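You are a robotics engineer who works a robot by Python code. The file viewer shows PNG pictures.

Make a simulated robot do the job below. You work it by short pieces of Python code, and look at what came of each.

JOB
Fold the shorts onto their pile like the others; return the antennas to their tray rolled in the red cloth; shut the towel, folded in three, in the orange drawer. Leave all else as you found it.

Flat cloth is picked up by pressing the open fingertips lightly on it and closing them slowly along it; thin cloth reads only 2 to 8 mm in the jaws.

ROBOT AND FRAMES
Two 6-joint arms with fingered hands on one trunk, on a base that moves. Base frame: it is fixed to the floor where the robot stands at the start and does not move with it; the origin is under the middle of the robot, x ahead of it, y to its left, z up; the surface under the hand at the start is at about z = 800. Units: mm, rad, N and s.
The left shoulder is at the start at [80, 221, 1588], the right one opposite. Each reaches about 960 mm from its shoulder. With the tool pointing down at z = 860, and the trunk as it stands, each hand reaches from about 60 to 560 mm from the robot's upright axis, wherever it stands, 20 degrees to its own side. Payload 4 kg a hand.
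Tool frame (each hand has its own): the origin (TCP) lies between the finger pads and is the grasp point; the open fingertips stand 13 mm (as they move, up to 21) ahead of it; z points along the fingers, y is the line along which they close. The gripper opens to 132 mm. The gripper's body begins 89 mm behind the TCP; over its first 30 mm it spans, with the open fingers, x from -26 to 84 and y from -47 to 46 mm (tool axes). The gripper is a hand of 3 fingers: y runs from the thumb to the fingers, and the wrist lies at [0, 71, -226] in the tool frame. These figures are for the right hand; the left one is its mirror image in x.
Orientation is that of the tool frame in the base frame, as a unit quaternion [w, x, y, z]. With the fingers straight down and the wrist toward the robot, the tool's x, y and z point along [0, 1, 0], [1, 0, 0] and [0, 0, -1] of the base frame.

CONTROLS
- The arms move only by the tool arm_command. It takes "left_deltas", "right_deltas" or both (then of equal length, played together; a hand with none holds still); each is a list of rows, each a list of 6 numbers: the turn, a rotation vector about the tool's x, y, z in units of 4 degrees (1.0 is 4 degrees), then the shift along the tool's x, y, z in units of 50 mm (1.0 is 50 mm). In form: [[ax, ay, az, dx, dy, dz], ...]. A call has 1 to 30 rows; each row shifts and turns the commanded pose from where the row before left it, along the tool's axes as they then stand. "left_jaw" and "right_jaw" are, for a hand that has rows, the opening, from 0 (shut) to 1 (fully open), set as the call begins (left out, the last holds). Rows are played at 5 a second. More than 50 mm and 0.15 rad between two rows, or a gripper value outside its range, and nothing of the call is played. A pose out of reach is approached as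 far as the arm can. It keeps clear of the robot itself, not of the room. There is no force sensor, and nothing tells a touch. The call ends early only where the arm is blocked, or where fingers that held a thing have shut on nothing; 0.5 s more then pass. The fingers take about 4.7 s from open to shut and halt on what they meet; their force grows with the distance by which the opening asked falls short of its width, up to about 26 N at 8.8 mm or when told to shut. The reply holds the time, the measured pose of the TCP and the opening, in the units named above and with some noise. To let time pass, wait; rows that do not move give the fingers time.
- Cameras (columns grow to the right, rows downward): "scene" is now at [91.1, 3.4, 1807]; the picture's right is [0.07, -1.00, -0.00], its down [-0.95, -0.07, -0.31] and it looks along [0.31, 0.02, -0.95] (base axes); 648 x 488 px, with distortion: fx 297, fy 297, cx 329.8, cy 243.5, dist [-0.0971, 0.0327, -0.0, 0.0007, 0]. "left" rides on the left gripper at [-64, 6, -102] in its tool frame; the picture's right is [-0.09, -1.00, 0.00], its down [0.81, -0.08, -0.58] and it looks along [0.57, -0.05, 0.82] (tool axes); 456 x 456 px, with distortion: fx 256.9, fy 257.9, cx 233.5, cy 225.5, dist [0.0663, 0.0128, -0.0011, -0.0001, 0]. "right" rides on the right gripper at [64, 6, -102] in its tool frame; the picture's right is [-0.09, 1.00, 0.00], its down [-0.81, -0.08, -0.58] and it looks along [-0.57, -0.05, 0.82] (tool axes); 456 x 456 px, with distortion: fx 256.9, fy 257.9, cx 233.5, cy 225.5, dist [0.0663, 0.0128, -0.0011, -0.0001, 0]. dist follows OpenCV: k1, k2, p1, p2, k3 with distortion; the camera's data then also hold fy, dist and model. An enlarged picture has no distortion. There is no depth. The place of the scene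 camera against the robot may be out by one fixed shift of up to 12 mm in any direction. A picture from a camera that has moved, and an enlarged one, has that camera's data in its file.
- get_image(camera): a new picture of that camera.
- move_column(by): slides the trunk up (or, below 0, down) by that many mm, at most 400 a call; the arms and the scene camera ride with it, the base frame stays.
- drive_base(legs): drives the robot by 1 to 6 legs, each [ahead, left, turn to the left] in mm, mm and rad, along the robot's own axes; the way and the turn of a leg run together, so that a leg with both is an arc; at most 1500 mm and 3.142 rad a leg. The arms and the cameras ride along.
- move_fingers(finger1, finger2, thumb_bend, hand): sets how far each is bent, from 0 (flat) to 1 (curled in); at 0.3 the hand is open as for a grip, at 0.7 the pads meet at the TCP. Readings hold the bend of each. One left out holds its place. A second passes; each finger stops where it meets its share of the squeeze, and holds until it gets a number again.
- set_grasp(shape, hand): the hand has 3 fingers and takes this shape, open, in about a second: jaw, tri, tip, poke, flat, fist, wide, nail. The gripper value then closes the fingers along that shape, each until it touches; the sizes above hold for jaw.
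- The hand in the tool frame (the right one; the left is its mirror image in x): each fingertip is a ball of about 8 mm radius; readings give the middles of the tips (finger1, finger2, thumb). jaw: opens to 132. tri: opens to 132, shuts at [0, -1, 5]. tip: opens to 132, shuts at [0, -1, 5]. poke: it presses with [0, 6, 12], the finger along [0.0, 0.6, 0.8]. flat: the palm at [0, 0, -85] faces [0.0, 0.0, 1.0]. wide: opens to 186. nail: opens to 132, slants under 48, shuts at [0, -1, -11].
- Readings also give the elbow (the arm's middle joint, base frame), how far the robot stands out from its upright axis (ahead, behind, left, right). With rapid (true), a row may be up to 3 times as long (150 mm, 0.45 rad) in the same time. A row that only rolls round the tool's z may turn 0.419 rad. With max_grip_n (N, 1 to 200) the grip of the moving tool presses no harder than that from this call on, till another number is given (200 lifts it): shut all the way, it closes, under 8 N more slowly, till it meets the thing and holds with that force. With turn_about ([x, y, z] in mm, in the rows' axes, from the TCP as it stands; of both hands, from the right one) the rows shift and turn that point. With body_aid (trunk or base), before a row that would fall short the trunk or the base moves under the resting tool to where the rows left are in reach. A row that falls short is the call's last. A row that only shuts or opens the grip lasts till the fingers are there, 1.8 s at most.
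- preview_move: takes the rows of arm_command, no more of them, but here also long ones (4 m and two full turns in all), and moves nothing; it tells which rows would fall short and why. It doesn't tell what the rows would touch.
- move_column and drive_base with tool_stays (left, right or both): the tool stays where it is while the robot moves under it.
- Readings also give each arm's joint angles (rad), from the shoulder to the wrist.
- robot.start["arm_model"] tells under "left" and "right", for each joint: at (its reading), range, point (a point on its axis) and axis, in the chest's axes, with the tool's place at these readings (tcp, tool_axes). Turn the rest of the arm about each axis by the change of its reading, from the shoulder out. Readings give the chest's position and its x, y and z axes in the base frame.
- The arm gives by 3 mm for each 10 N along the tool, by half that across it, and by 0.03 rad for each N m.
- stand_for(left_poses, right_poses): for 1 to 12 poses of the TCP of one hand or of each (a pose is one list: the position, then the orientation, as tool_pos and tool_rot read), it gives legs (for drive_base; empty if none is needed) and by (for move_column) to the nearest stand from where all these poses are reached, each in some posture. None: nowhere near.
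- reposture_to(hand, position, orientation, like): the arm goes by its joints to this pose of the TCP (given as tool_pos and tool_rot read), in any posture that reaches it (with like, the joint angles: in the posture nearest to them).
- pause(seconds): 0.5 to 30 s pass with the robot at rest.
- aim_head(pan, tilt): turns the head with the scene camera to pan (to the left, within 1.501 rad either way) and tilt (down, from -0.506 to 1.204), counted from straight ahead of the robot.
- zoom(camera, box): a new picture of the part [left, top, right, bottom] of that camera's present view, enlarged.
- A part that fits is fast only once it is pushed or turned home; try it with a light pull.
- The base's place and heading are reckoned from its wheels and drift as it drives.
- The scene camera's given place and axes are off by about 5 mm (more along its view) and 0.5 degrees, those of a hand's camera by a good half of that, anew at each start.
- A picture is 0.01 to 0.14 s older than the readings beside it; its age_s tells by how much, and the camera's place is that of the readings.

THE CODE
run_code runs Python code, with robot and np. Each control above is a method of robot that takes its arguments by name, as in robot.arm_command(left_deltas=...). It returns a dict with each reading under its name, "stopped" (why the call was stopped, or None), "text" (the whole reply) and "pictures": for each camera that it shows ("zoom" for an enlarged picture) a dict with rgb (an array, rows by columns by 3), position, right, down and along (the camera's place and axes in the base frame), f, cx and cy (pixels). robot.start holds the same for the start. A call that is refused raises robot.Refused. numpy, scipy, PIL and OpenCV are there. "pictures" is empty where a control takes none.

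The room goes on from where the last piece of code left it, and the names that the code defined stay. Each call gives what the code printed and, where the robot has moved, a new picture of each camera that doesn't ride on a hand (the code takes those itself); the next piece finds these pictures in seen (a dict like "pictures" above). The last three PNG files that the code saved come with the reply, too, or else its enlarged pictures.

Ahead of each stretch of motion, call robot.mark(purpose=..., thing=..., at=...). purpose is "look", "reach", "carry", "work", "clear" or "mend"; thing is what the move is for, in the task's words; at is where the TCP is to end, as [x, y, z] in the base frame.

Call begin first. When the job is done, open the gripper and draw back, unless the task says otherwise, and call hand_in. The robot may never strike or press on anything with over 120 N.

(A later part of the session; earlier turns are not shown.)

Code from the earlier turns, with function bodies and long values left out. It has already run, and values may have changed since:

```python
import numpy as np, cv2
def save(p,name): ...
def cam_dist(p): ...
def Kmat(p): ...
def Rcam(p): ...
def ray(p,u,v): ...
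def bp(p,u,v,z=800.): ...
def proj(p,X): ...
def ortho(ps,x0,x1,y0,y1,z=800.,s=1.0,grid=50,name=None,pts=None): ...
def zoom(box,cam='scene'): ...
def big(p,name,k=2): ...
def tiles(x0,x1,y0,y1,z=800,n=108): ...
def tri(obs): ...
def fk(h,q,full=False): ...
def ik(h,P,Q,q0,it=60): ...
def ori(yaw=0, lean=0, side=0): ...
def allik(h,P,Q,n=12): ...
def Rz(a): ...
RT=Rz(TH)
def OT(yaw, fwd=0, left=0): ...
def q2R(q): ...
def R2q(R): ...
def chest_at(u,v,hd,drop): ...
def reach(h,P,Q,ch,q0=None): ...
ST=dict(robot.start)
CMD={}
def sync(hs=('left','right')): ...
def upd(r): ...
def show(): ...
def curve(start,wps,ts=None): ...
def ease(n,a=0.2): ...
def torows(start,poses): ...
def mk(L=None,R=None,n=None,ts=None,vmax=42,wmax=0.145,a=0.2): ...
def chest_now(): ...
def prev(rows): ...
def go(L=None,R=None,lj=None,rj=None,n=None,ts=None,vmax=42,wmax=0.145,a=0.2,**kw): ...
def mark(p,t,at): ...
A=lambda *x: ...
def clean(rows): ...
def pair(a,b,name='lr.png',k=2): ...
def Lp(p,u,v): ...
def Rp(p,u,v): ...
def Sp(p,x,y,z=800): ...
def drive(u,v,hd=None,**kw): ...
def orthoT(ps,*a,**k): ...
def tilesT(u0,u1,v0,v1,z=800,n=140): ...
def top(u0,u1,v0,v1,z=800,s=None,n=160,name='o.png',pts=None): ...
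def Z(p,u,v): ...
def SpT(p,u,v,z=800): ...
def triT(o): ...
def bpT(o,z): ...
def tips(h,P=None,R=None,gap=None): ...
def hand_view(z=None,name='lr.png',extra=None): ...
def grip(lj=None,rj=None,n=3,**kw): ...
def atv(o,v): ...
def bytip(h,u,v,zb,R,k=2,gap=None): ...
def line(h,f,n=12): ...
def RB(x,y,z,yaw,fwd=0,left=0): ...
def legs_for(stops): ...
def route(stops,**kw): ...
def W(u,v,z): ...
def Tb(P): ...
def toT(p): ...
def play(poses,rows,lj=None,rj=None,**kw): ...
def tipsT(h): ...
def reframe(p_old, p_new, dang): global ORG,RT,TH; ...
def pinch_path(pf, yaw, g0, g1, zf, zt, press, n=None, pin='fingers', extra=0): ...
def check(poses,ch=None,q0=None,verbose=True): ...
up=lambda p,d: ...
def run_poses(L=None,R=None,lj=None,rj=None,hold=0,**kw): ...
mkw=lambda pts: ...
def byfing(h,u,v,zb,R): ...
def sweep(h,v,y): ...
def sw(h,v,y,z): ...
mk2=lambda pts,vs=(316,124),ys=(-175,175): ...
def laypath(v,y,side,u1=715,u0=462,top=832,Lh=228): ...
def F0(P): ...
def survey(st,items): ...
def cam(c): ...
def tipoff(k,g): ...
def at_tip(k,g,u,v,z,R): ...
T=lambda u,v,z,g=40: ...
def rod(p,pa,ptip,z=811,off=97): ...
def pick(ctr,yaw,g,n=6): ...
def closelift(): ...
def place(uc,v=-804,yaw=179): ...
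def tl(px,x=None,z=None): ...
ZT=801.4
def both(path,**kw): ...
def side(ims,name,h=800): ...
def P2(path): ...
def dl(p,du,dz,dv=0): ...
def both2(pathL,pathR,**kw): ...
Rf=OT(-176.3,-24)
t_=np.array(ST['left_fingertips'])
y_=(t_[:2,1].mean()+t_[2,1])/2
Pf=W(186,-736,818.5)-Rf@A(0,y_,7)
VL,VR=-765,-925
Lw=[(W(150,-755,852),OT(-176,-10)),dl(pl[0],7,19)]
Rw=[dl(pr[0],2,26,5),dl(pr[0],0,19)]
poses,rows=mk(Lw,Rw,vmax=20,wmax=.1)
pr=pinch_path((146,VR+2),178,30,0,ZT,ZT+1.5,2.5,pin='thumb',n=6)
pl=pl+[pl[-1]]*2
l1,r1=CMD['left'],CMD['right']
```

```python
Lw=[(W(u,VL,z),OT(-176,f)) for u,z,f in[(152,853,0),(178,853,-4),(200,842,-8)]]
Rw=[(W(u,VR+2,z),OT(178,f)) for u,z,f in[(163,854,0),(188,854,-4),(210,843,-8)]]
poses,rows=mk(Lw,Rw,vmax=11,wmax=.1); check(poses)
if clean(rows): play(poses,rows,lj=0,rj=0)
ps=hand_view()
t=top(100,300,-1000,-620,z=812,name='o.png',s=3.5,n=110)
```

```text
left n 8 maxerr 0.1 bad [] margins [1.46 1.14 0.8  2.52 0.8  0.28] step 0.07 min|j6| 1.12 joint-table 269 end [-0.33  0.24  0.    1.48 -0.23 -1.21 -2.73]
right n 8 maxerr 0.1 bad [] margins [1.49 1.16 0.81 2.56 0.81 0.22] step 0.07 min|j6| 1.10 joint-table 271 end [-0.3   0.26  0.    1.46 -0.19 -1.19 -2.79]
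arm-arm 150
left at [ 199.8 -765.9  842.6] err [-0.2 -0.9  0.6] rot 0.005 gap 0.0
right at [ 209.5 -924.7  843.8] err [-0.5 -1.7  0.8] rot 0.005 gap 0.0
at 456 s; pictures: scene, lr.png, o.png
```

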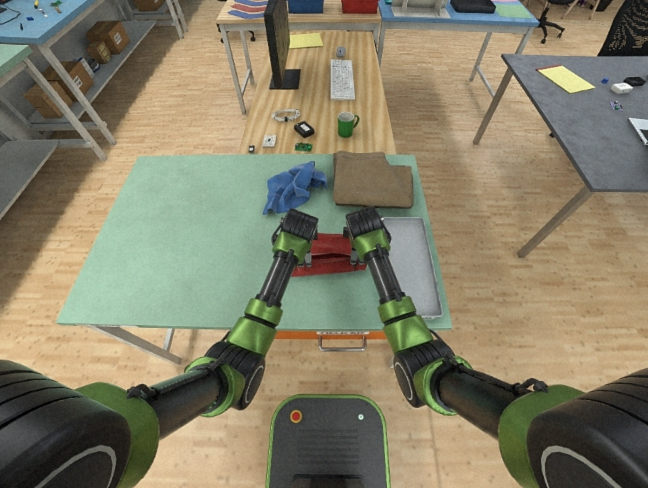

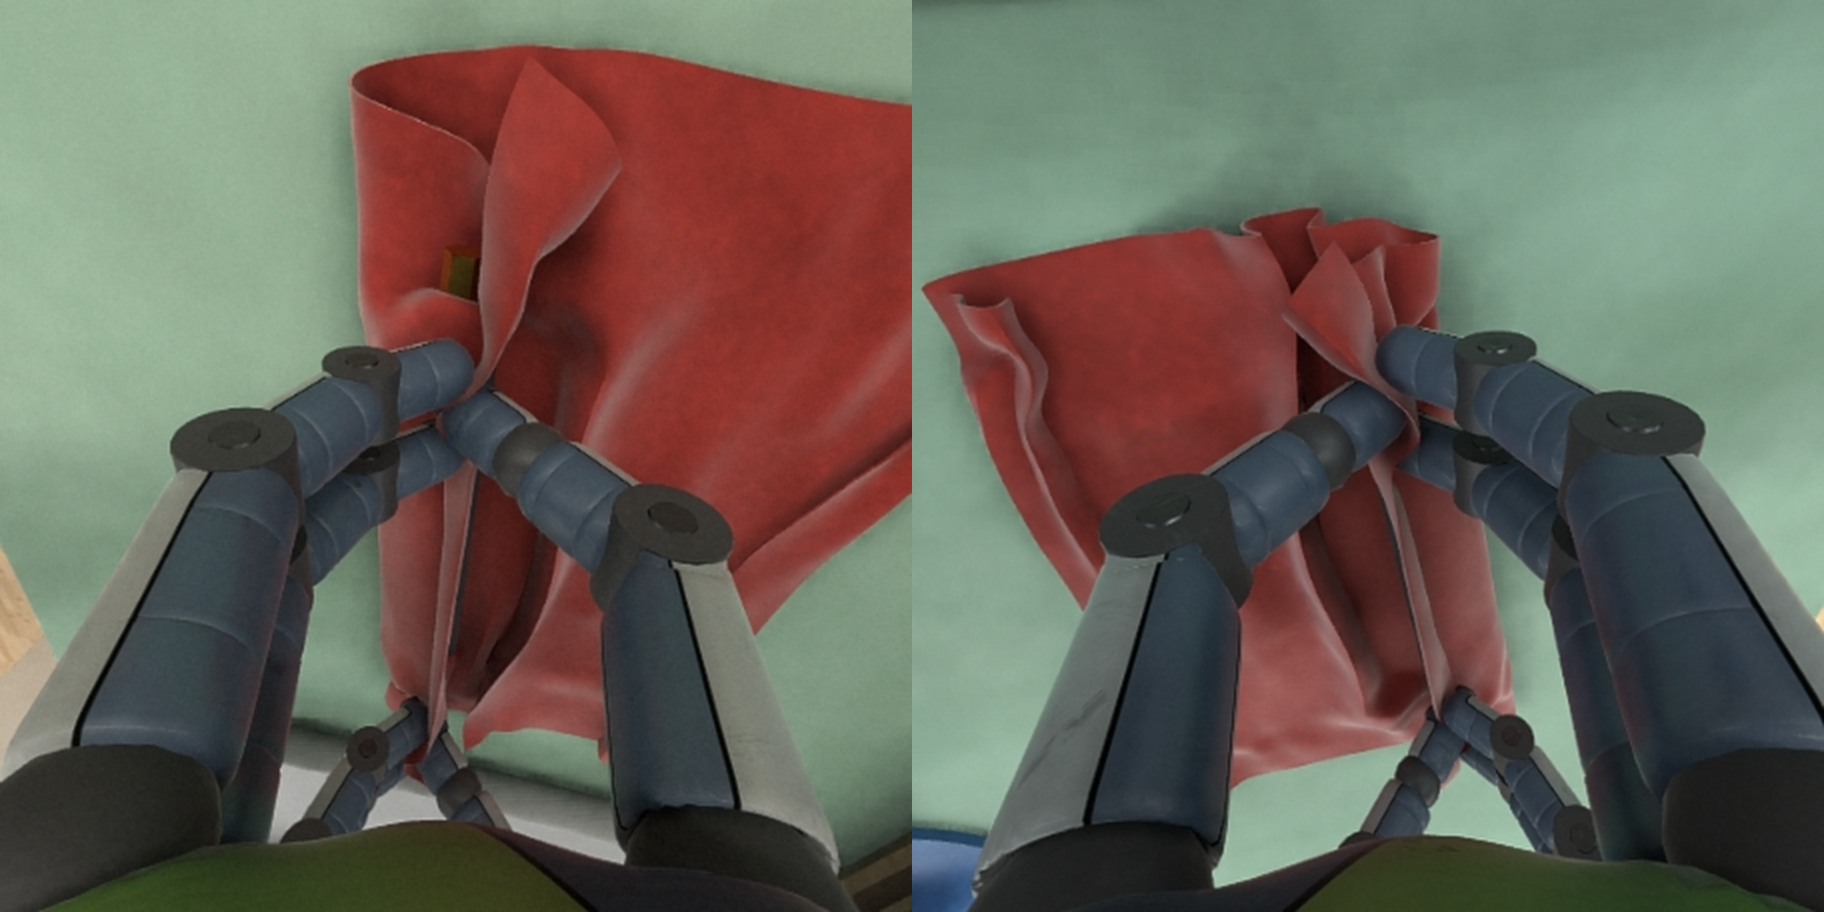

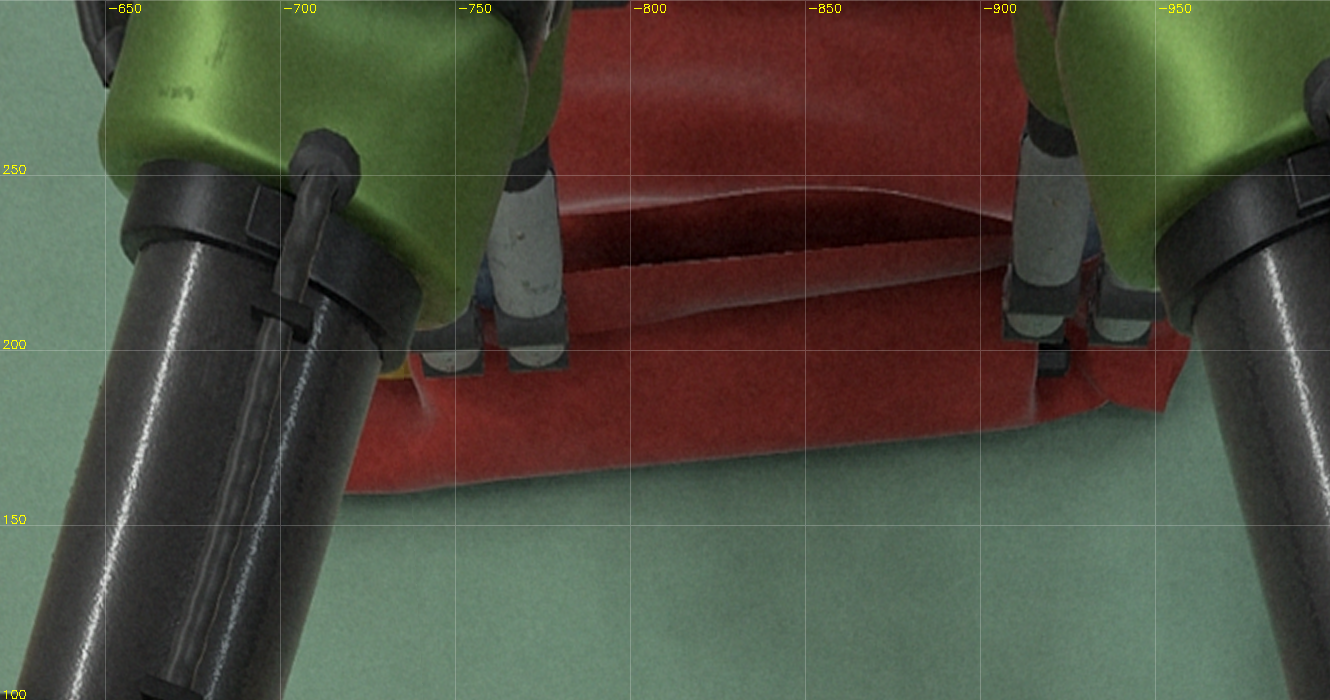

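```python
pathA=[(206,838,-8),(211,831,-6),(213,827,-3)]
run_poses([(W(u,VL,z),OT(-176,f)) for u,z,f in pathA],[(W(u+8,VR+2,z),OT(178,f)) for u,z,f in pathA],lj=0,rj=0)
pathB=[(216,826,0),(220,825,2),(225,825,3),(232,828,3),(242,838,2)]
mark('clear','near flap of the red cloth',W(250,VR,838))
run_poses([(W(u,VL,z),OT(-176,f)) for u,z,f in pathB],[(W(u+8,VR+2,z),OT(178,f)) for u,z,f in pathB],lj=34,rj=34)
VL,VR=-735,-905
mark('reach','far edge of the red cloth',W(315,VR,813))
Lw=[(W(280,-750,852),OT(-177)),(W(322,VL,840),OT(-178))]; Rw=[(W(280,-914,852),OT(178)),(W(308,VR,840),OT(178))]
poses,rows=mk(Lw,Rw,vmax=25,wmax=.1); check(poses)
if clean(rows): play(poses,rows)
ps=hand_view(803)
t=top(130,370,-1000,-620,z=810,name='o.png',s=3.5,n=110)
```

```text
left at [ 214.1 -765.5  830.5] err [ 1.1 -0.5  3.5] rot 0.006 gap 0.0
right at [ 221.2 -924.8  827.4] err [ 0.2 -1.8  0.4] rot 0.001 gap 0.0
left at [ 241.9 -764.9  838.2] err [-0.1  0.1  0.2] rot 0.004 gap 37.0
right at [ 249.9 -925.1  838.8] err [-0.1 -2.1  0.8] rot 0.004 gap 35.8
left n 4 maxerr 0.0 bad [] margins [1.57 1.45 1.07 2.59 0.99 0.18] step 0.11 min|j6| 0.91 joint-table 266 end [-0.22  0.48  0.    1.1  -0.2  -0.91 -2.82]
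right n 4 maxerr 0.0 bad [] margins [1.57 1.46 1.09 2.6  0.99 0.25] step 0.10 min|j6| 0.93 joint-table 266 end [-0.3   0.46  0.    1.12 -0.26 -0.93 -2.72]
arm-arm 154
left at [ 321.1 -735.   840.7] err [-0.9 -0.   0.7] rot 0.008 gap 34.7
right at [ 307.8 -906.7  840.8] err [-0.2 -1.7  0.8] rot 0.004 gap 35.3
at 464 s; pictures: scene, lr.png, o.png
```

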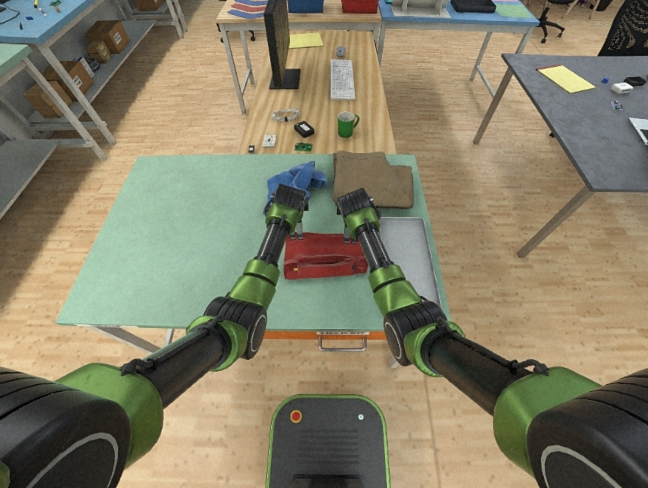

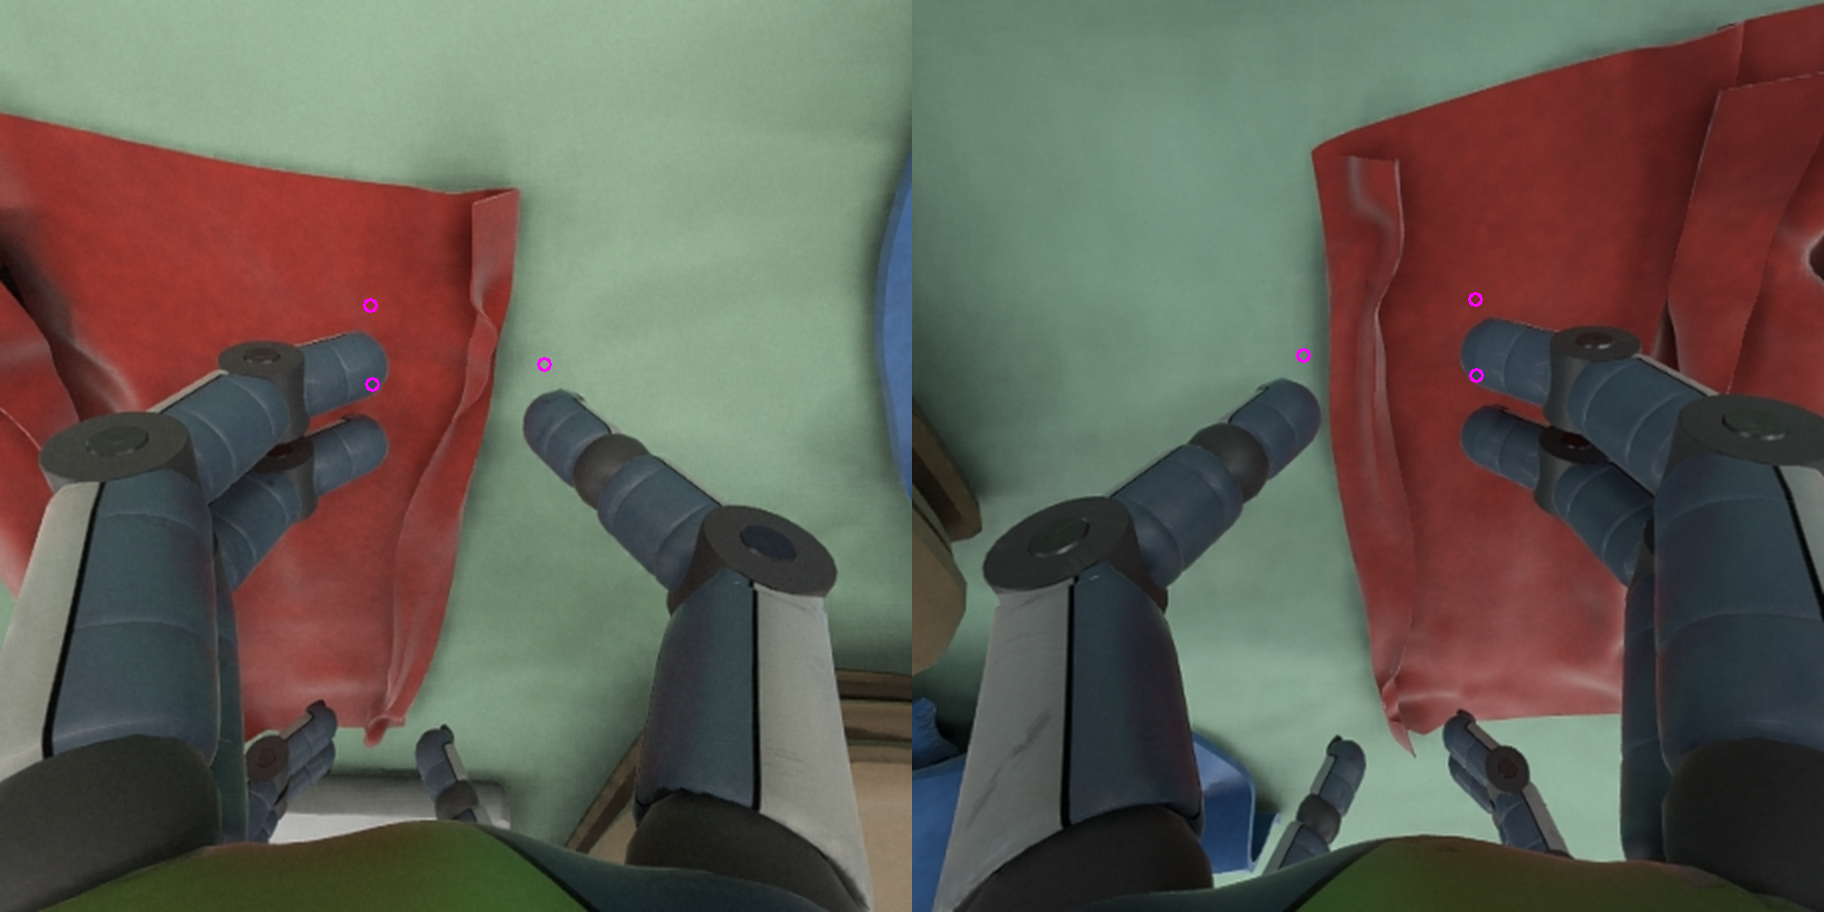

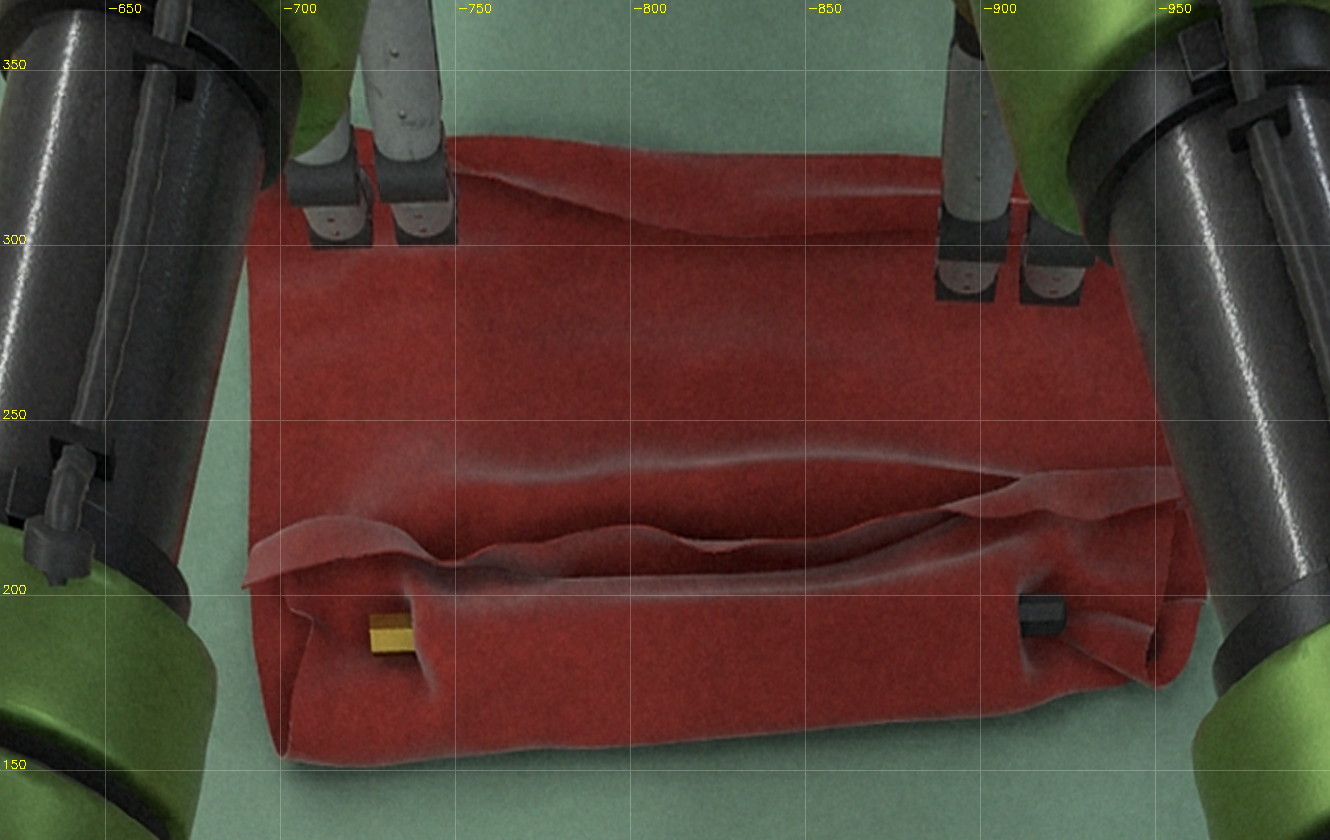

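```python
eL=bpT(Lp(ps[0],495,365),804); eR=bpT(Rp(ps[1],1329,355),804); print(eL,eR)
def pinch_mix(pf,yaw,g0,zf,zt,press,share=.4):
    pp=pinch_path(pf,yaw,g0,0,zf,zt,press,pin='fingers'); n=len(pp)-1
    dv=-(RT@ori(yaw))[:,1]
    return [(P+dv*share*g0*i/n,R) for i,(P,R) in enumerate(pp)]
pl=pinch_mix((eL[0]-41,VL),-178,34,ZT+.6,ZT+.8,2.5); pr=pinch_mix((eR[0]-41,VR),178,34,ZT+.6,ZT+.8,2.5)
go([pl[0]],[pr[0]],n=4)
print(tipsT('left'),tipsT('right'))
run_poses(pl[1:],pr[1:],lj=0,rj=0,hold=2)
print(tipsT('left'),tipsT('right'))
mark('work','red cloth: fold the far part over the antennas',W(50,VR,835))
l1,r1=CMD['left'],CMD['right']
run_poses([dl(l1,*d) for d in((0,5),(-3,16),(-8,30))],[dl(r1,*d) for d in((0,5),(-3,16),(-8,30))],lj=0,rj=0)
ps=hand_view()
```

```text
[ 332.2 -735.8  804. ] [ 325.8 -907.6  804. ]
left at [ 316.7 -734.8  814.5] err [ 0.4 -0.7  2.4] rot 0.009 gap 34.7
right at [ 310.5 -907.4  814.4] err [ 0.7 -1.6  2.3] rot 0.008 gap 35.3
[[ 291.1 -722.9  809.2]
 [ 291.8 -747.3  809.8]
 [ 342.6 -734.3  811. ]] [[ 285.3 -918.7  809.9]
 [ 285.4 -895.5  809.9]
 [ 336.2 -908.6  810.2]]
left at [ 313.1 -734.4  815.7] err [ 0.1 -0.2  3.6] rot 0.009 gap 0.0
right at [ 307.6 -907.3  815.9] err [ 1.  -1.6  3.8] rot 0.008 gap 0.0
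[[ 308.4 -722.6  809.6]
 [ 309.  -747.3  809.1]
 [ 320.5 -733.7  810.3]] [[ 302.8 -919.9  810.3]
 [ 305.1 -895.6  808.8]
 [ 317.8 -907.4  810.8]]
left at [ 304.6 -734.9  842.1] err [-0.4 -0.6 -0. ] rot 0.005 gap 0.0
right at [ 298.1 -907.3  842.4] err [-0.5 -1.5  0.3] rot 0.002 gap 0.0
at 470 s; pictures: scene, lr.png
```

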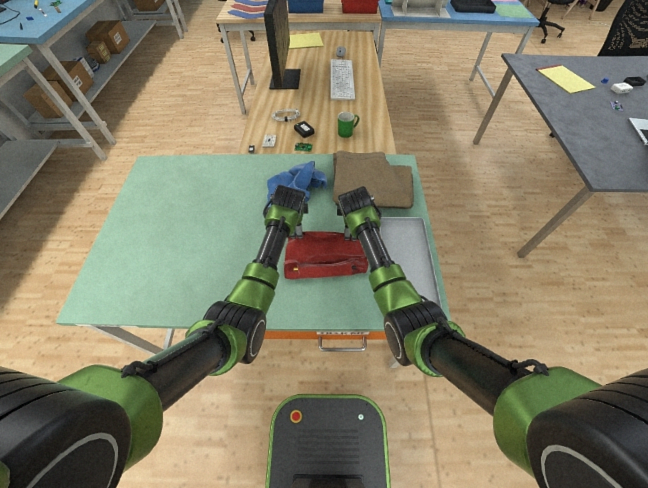

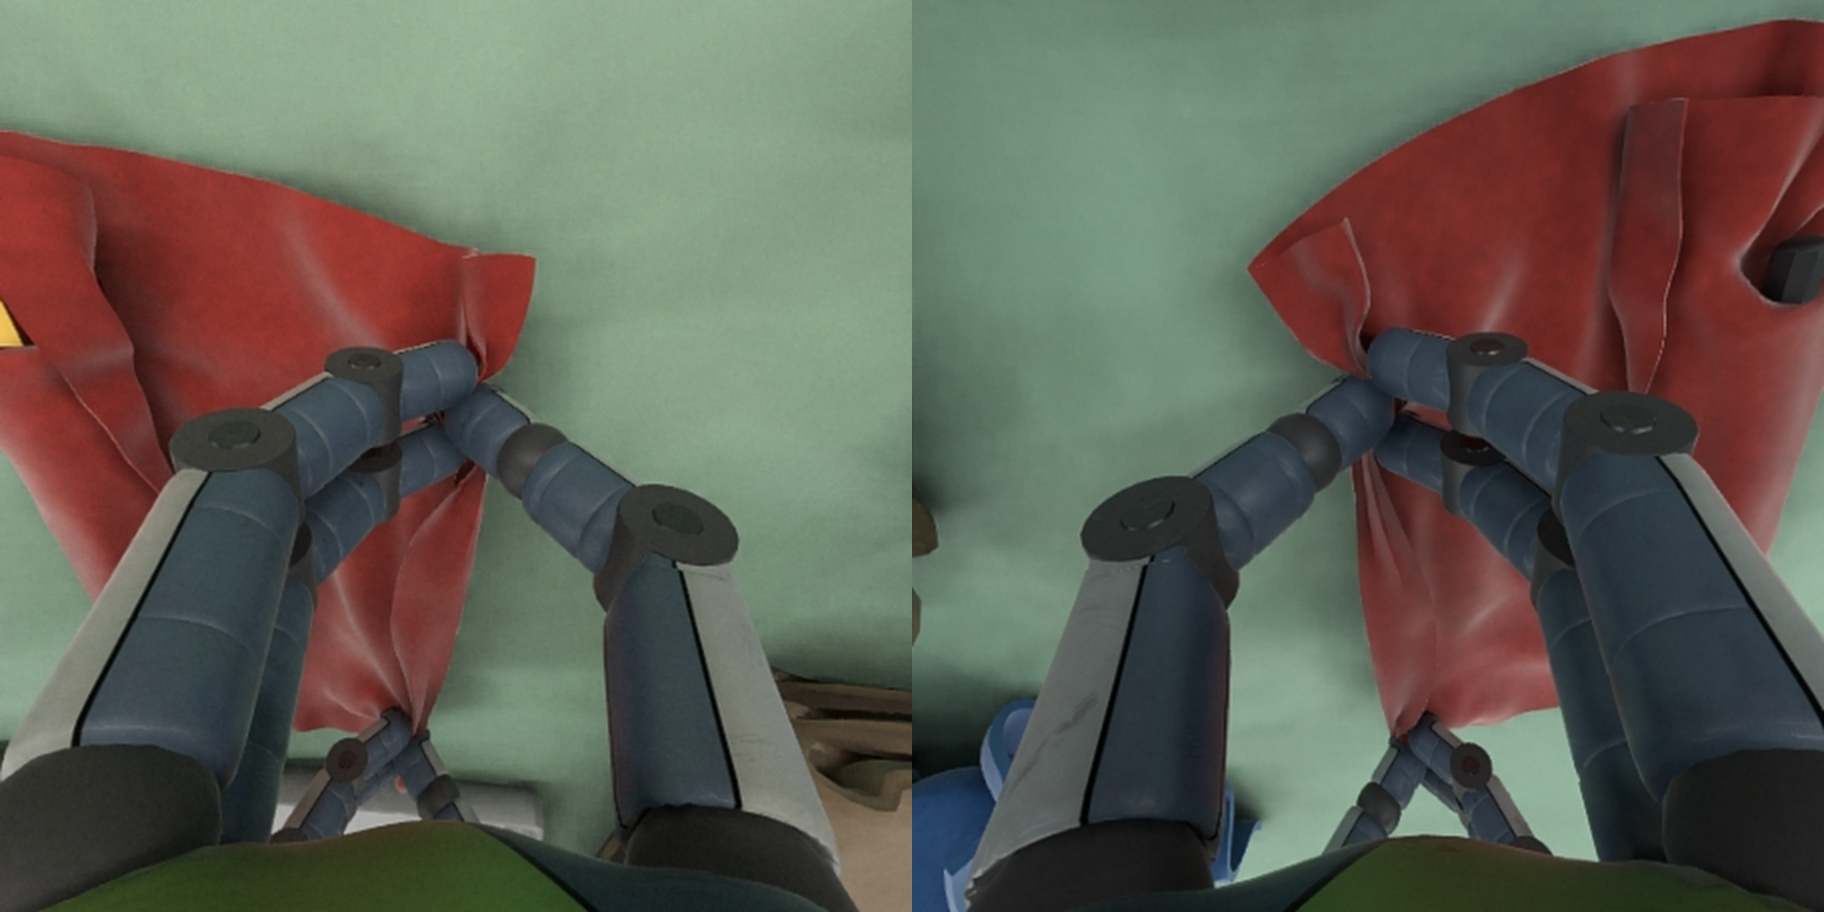

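```python
pathA=[(262,890,4),(195,912,12),(135,888,22),(100,840,30)]
Lw=[(W(u,VL,z),OT(-178,f)) for u,z,f in pathA]; Rw=[(W(u+d_,VR,z),OT(178,f)) for (u,z,f),d_ in zip(pathA,(0,5,9,11))]
poses,rows=mk(Lw,Rw,vmax=22,wmax=.1); check(poses)
if clean(rows): play(poses,rows,lj=0,rj=0)
ps=hand_view()
t=top(40,280,-1000,-620,z=815,name='o.png',s=3.5,n=110)
```

```text
left n 15 maxerr 0.1 bad [] margins [1.35 0.78 0.57 1.86 0.93 0.17] step 0.17 min|j6| 0.61 joint-table 213 end [-0.51 -0.37  0.    1.89 -1.   -0.61 -2.01]
right n 15 maxerr 0.0 bad [] margins [1.24 0.87 0.63 1.81 0.92 0.26] step 0.15 min|j6| 0.71 joint-table 210 end [-0.62 -0.29  0.    1.83 -1.05 -0.71 -1.94]
arm-arm 165
left at [  99.8 -735.7  840.4] err [-0.2 -0.7  0.4] rot 0.007 gap 0.0
right at [ 111.  -906.6  840.5] err [-0.  -1.6  0.5] rot 0.004 gap 0.0
at 477 s; pictures: scene, lr.png, o.png
```

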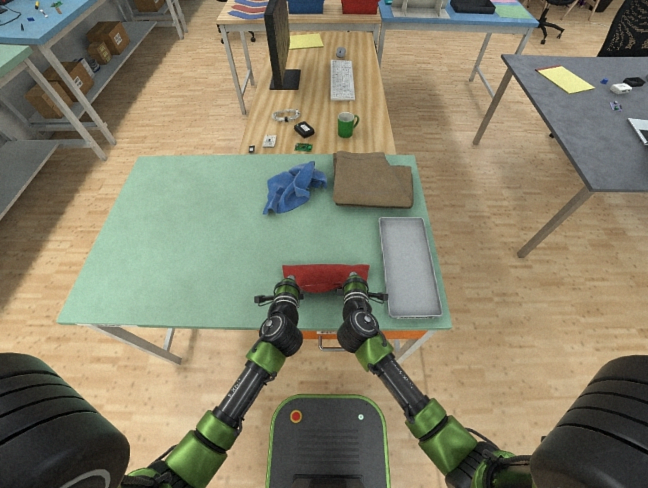

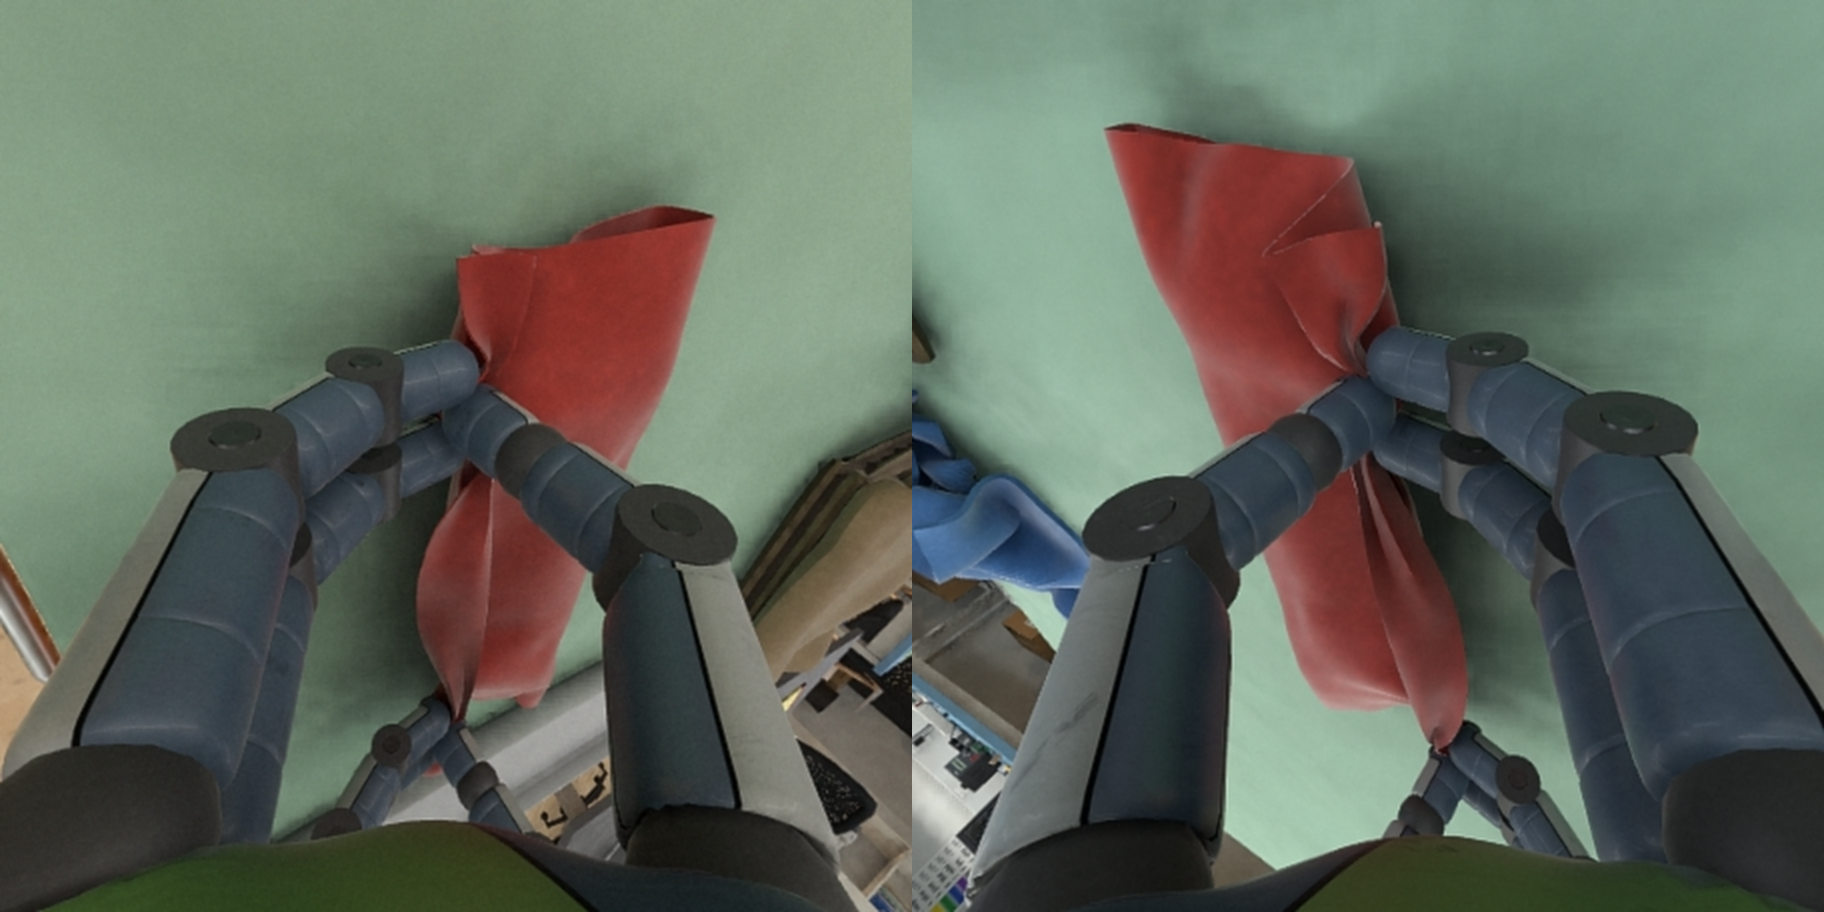

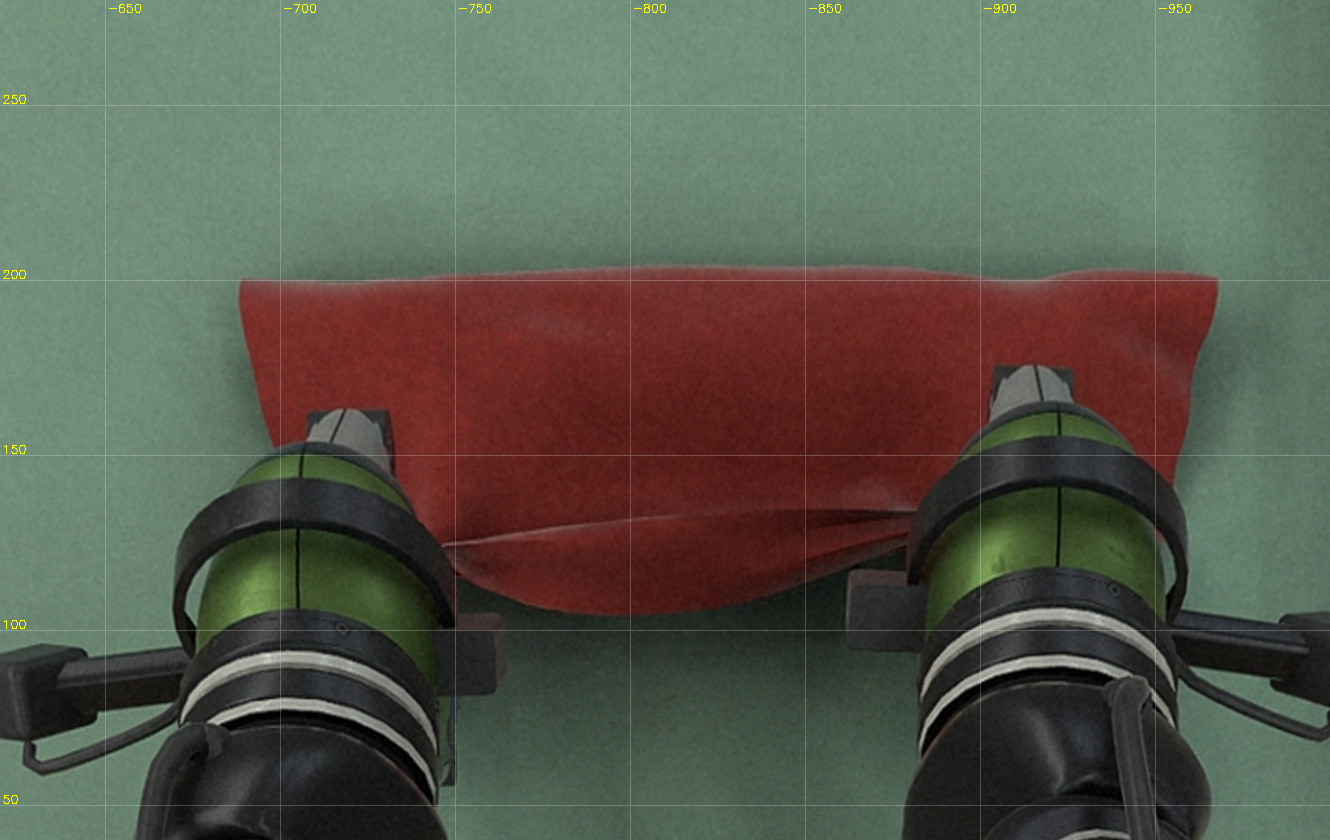

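```python
pathA=[(102,832,24),(105,823,16),(106,817.5,9)]
run_poses([(W(u,VL,z),OT(-178,f)) for u,z,f in pathA],[(W(u+10,VR,z),OT(178,f)) for u,z,f in pathA],lj=0,rj=0)
mark('clear','outer edge of the red cloth',W(70,VR,835))
pathB=[(106,816.5,9),(104,816.3,9),(100,816.5,9),(94,816.8,9),(87,817.2,9),(79,817.4,9),(71,818,9),(65,826,8),(64,842,6)]
run_poses([(W(u,VL,z),OT(-178,f)) for u,z,f in pathB],[(W(u+10,VR,z),OT(178,f)) for u,z,f in pathB],lj=34,rj=34)
ps=hand_view()
t=top(40,280,-1000,-620,z=812,name='o.png',s=3.5,n=110)
```

```text
left at [ 105.4 -735.4  817.8] err [-0.6 -0.4  0.3] rot 0.002 gap 0.0
right at [ 116.4 -907.2  817.7] err [ 0.4 -2.2  0.2] rot 0.006 gap 0.0
left at [  63.6 -735.   841.5] err [-0.4 -0.  -0.5] rot 0.003 gap 34.2
right at [  74.3 -906.7  842.3] err [ 0.3 -1.7  0.3] rot 0.003 gap 33.6
at 481 s; pictures: scene, lr.png, o.png
```

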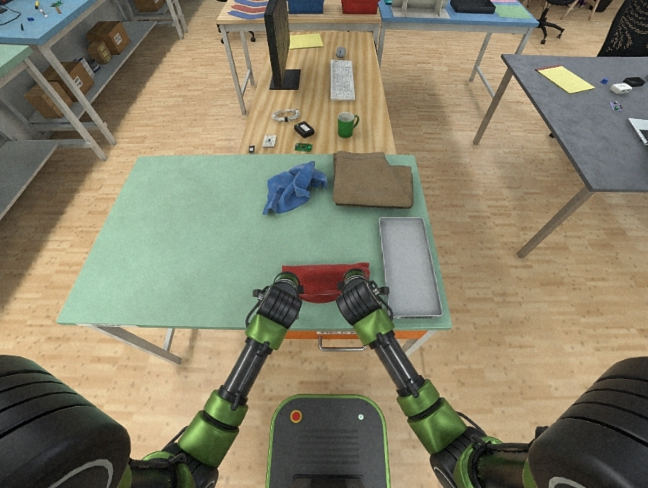

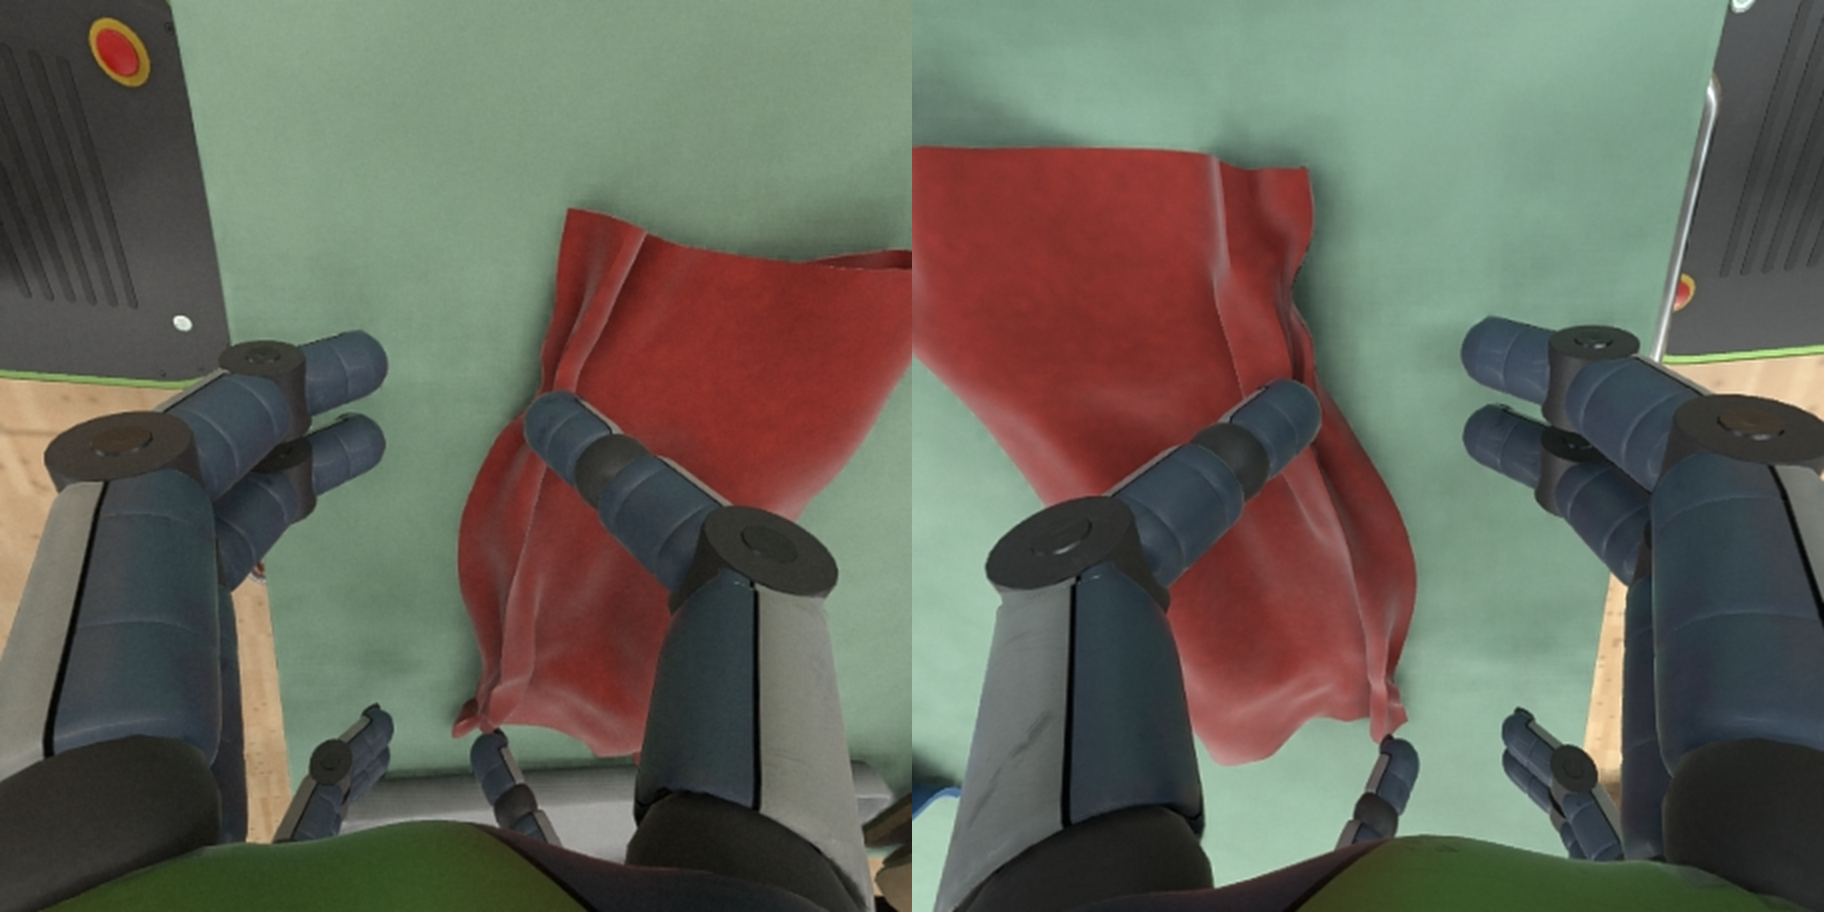

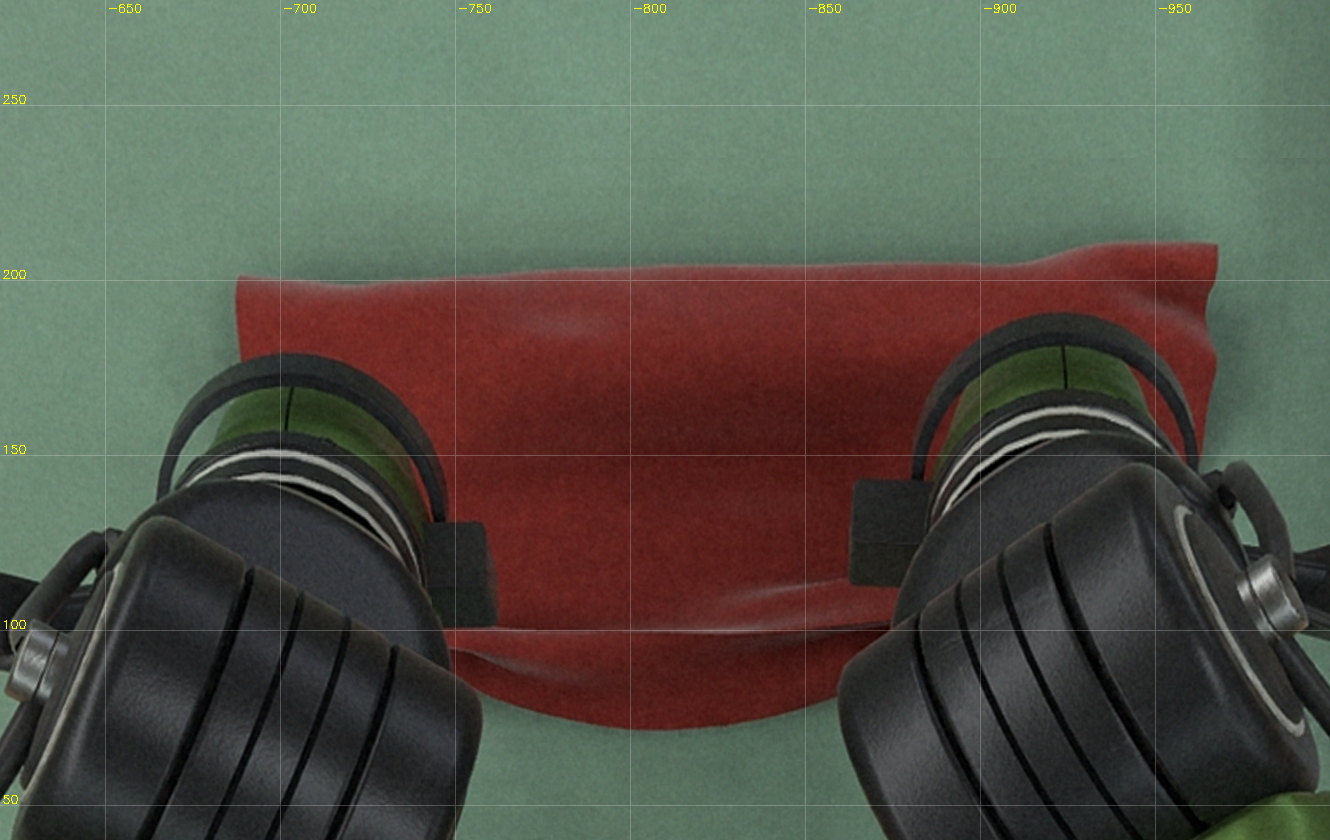

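```python
VM=-814
mark('reach','roll of antennas',W(183,VM,828))
Lw=[(W(75,-690,872),OT(-175,3)),(W(100,-615,905),OT(-168))]
Rw=[(W(120,-870,868),OT(179,3)),(W(183,VM,853),OT(180.5,0))]
poses,rows=mk(Lw,Rw,vmax=25,wmax=.1); check(poses)
if clean(rows): play(poses,rows,lj=50,rj=42)
ps=hand_view(820)
print(tipsT('right'))
```

```text
left n 8 maxerr 0.1 bad [] margins [1.46 0.89 0.47 2.5  0.74 0.09] step 0.06 min|j6| 1.03 joint-table 267 end [-0.03 -0.14  0.    2.09 -0.16 -1.27 -2.91]
right n 8 maxerr 0.0 bad [] margins [1.31 0.99 0.65 2.42 0.82 0.44] step 0.10 min|j6| 1.09 joint-table 266 end [-0.55  0.23  0.    1.5  -0.38 -1.14 -2.54]
arm-arm 168
left at [  99.2 -614.8  904.5] err [-0.8  0.2 -0.5] rot 0.005 gap 49.8
right at [ 182.5 -815.6  852.7] err [-0.5 -1.6 -0.3] rot 0.008 gap 40.9
[[ 153.2 -828.   847.1]
 [ 152.6 -803.3  846.9]
 [ 213.  -815.8  849. ]]
at 483 s; pictures: scene, lr.png
```

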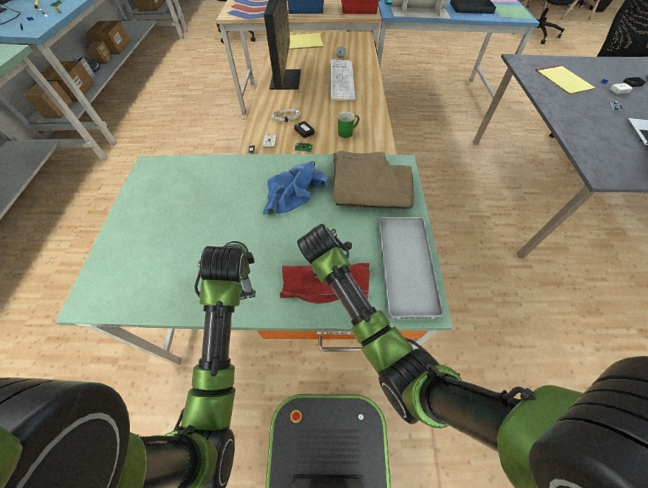

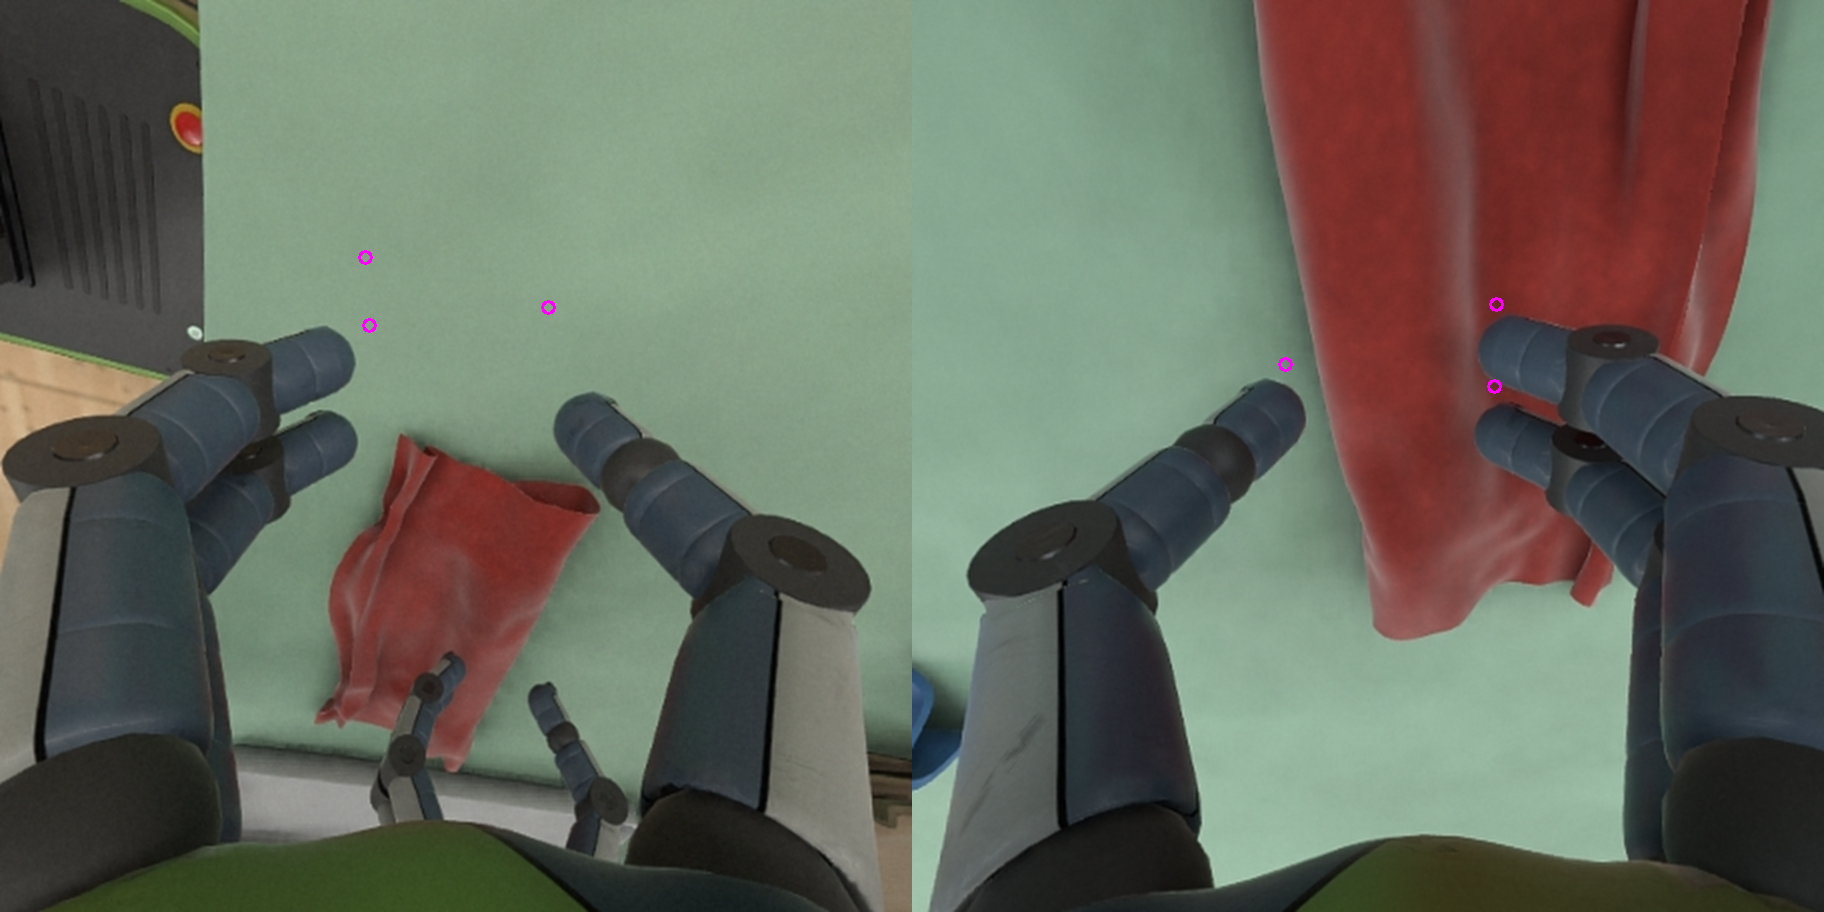

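```python
go(None,[(W(183,VM+1,828.2),OT(180.5))],n=4)
print(tipsT('right'))
run_poses(None,[CMD['right']]*11,rj=0,max_grip_n=5)
print(tipsT('right'),ST['time_s'])
ps=hand_view()
big(zoom([160,200,320,420],'left'),'a.png',2)
```

```text
right at [ 183.  -814.7  828.4] err [ 0.  -1.7  0.2] rot 0.009 gap 40.9
[[ 153.7 -827.2  822.8]
 [ 153.2 -802.5  822.5]
 [ 213.6 -815.   824.7]]
right at [ 183.3 -814.7  829.6] err [ 0.3 -1.7  1.4] rot 0.008 gap 3.9
[[ 176.1 -826.9  824.3]
 [ 175.5 -803.3  822.8]
 [ 201.3 -814.7  824.4]] 488.3
at 492 s; pictures: scene, lr.png, a.png
```

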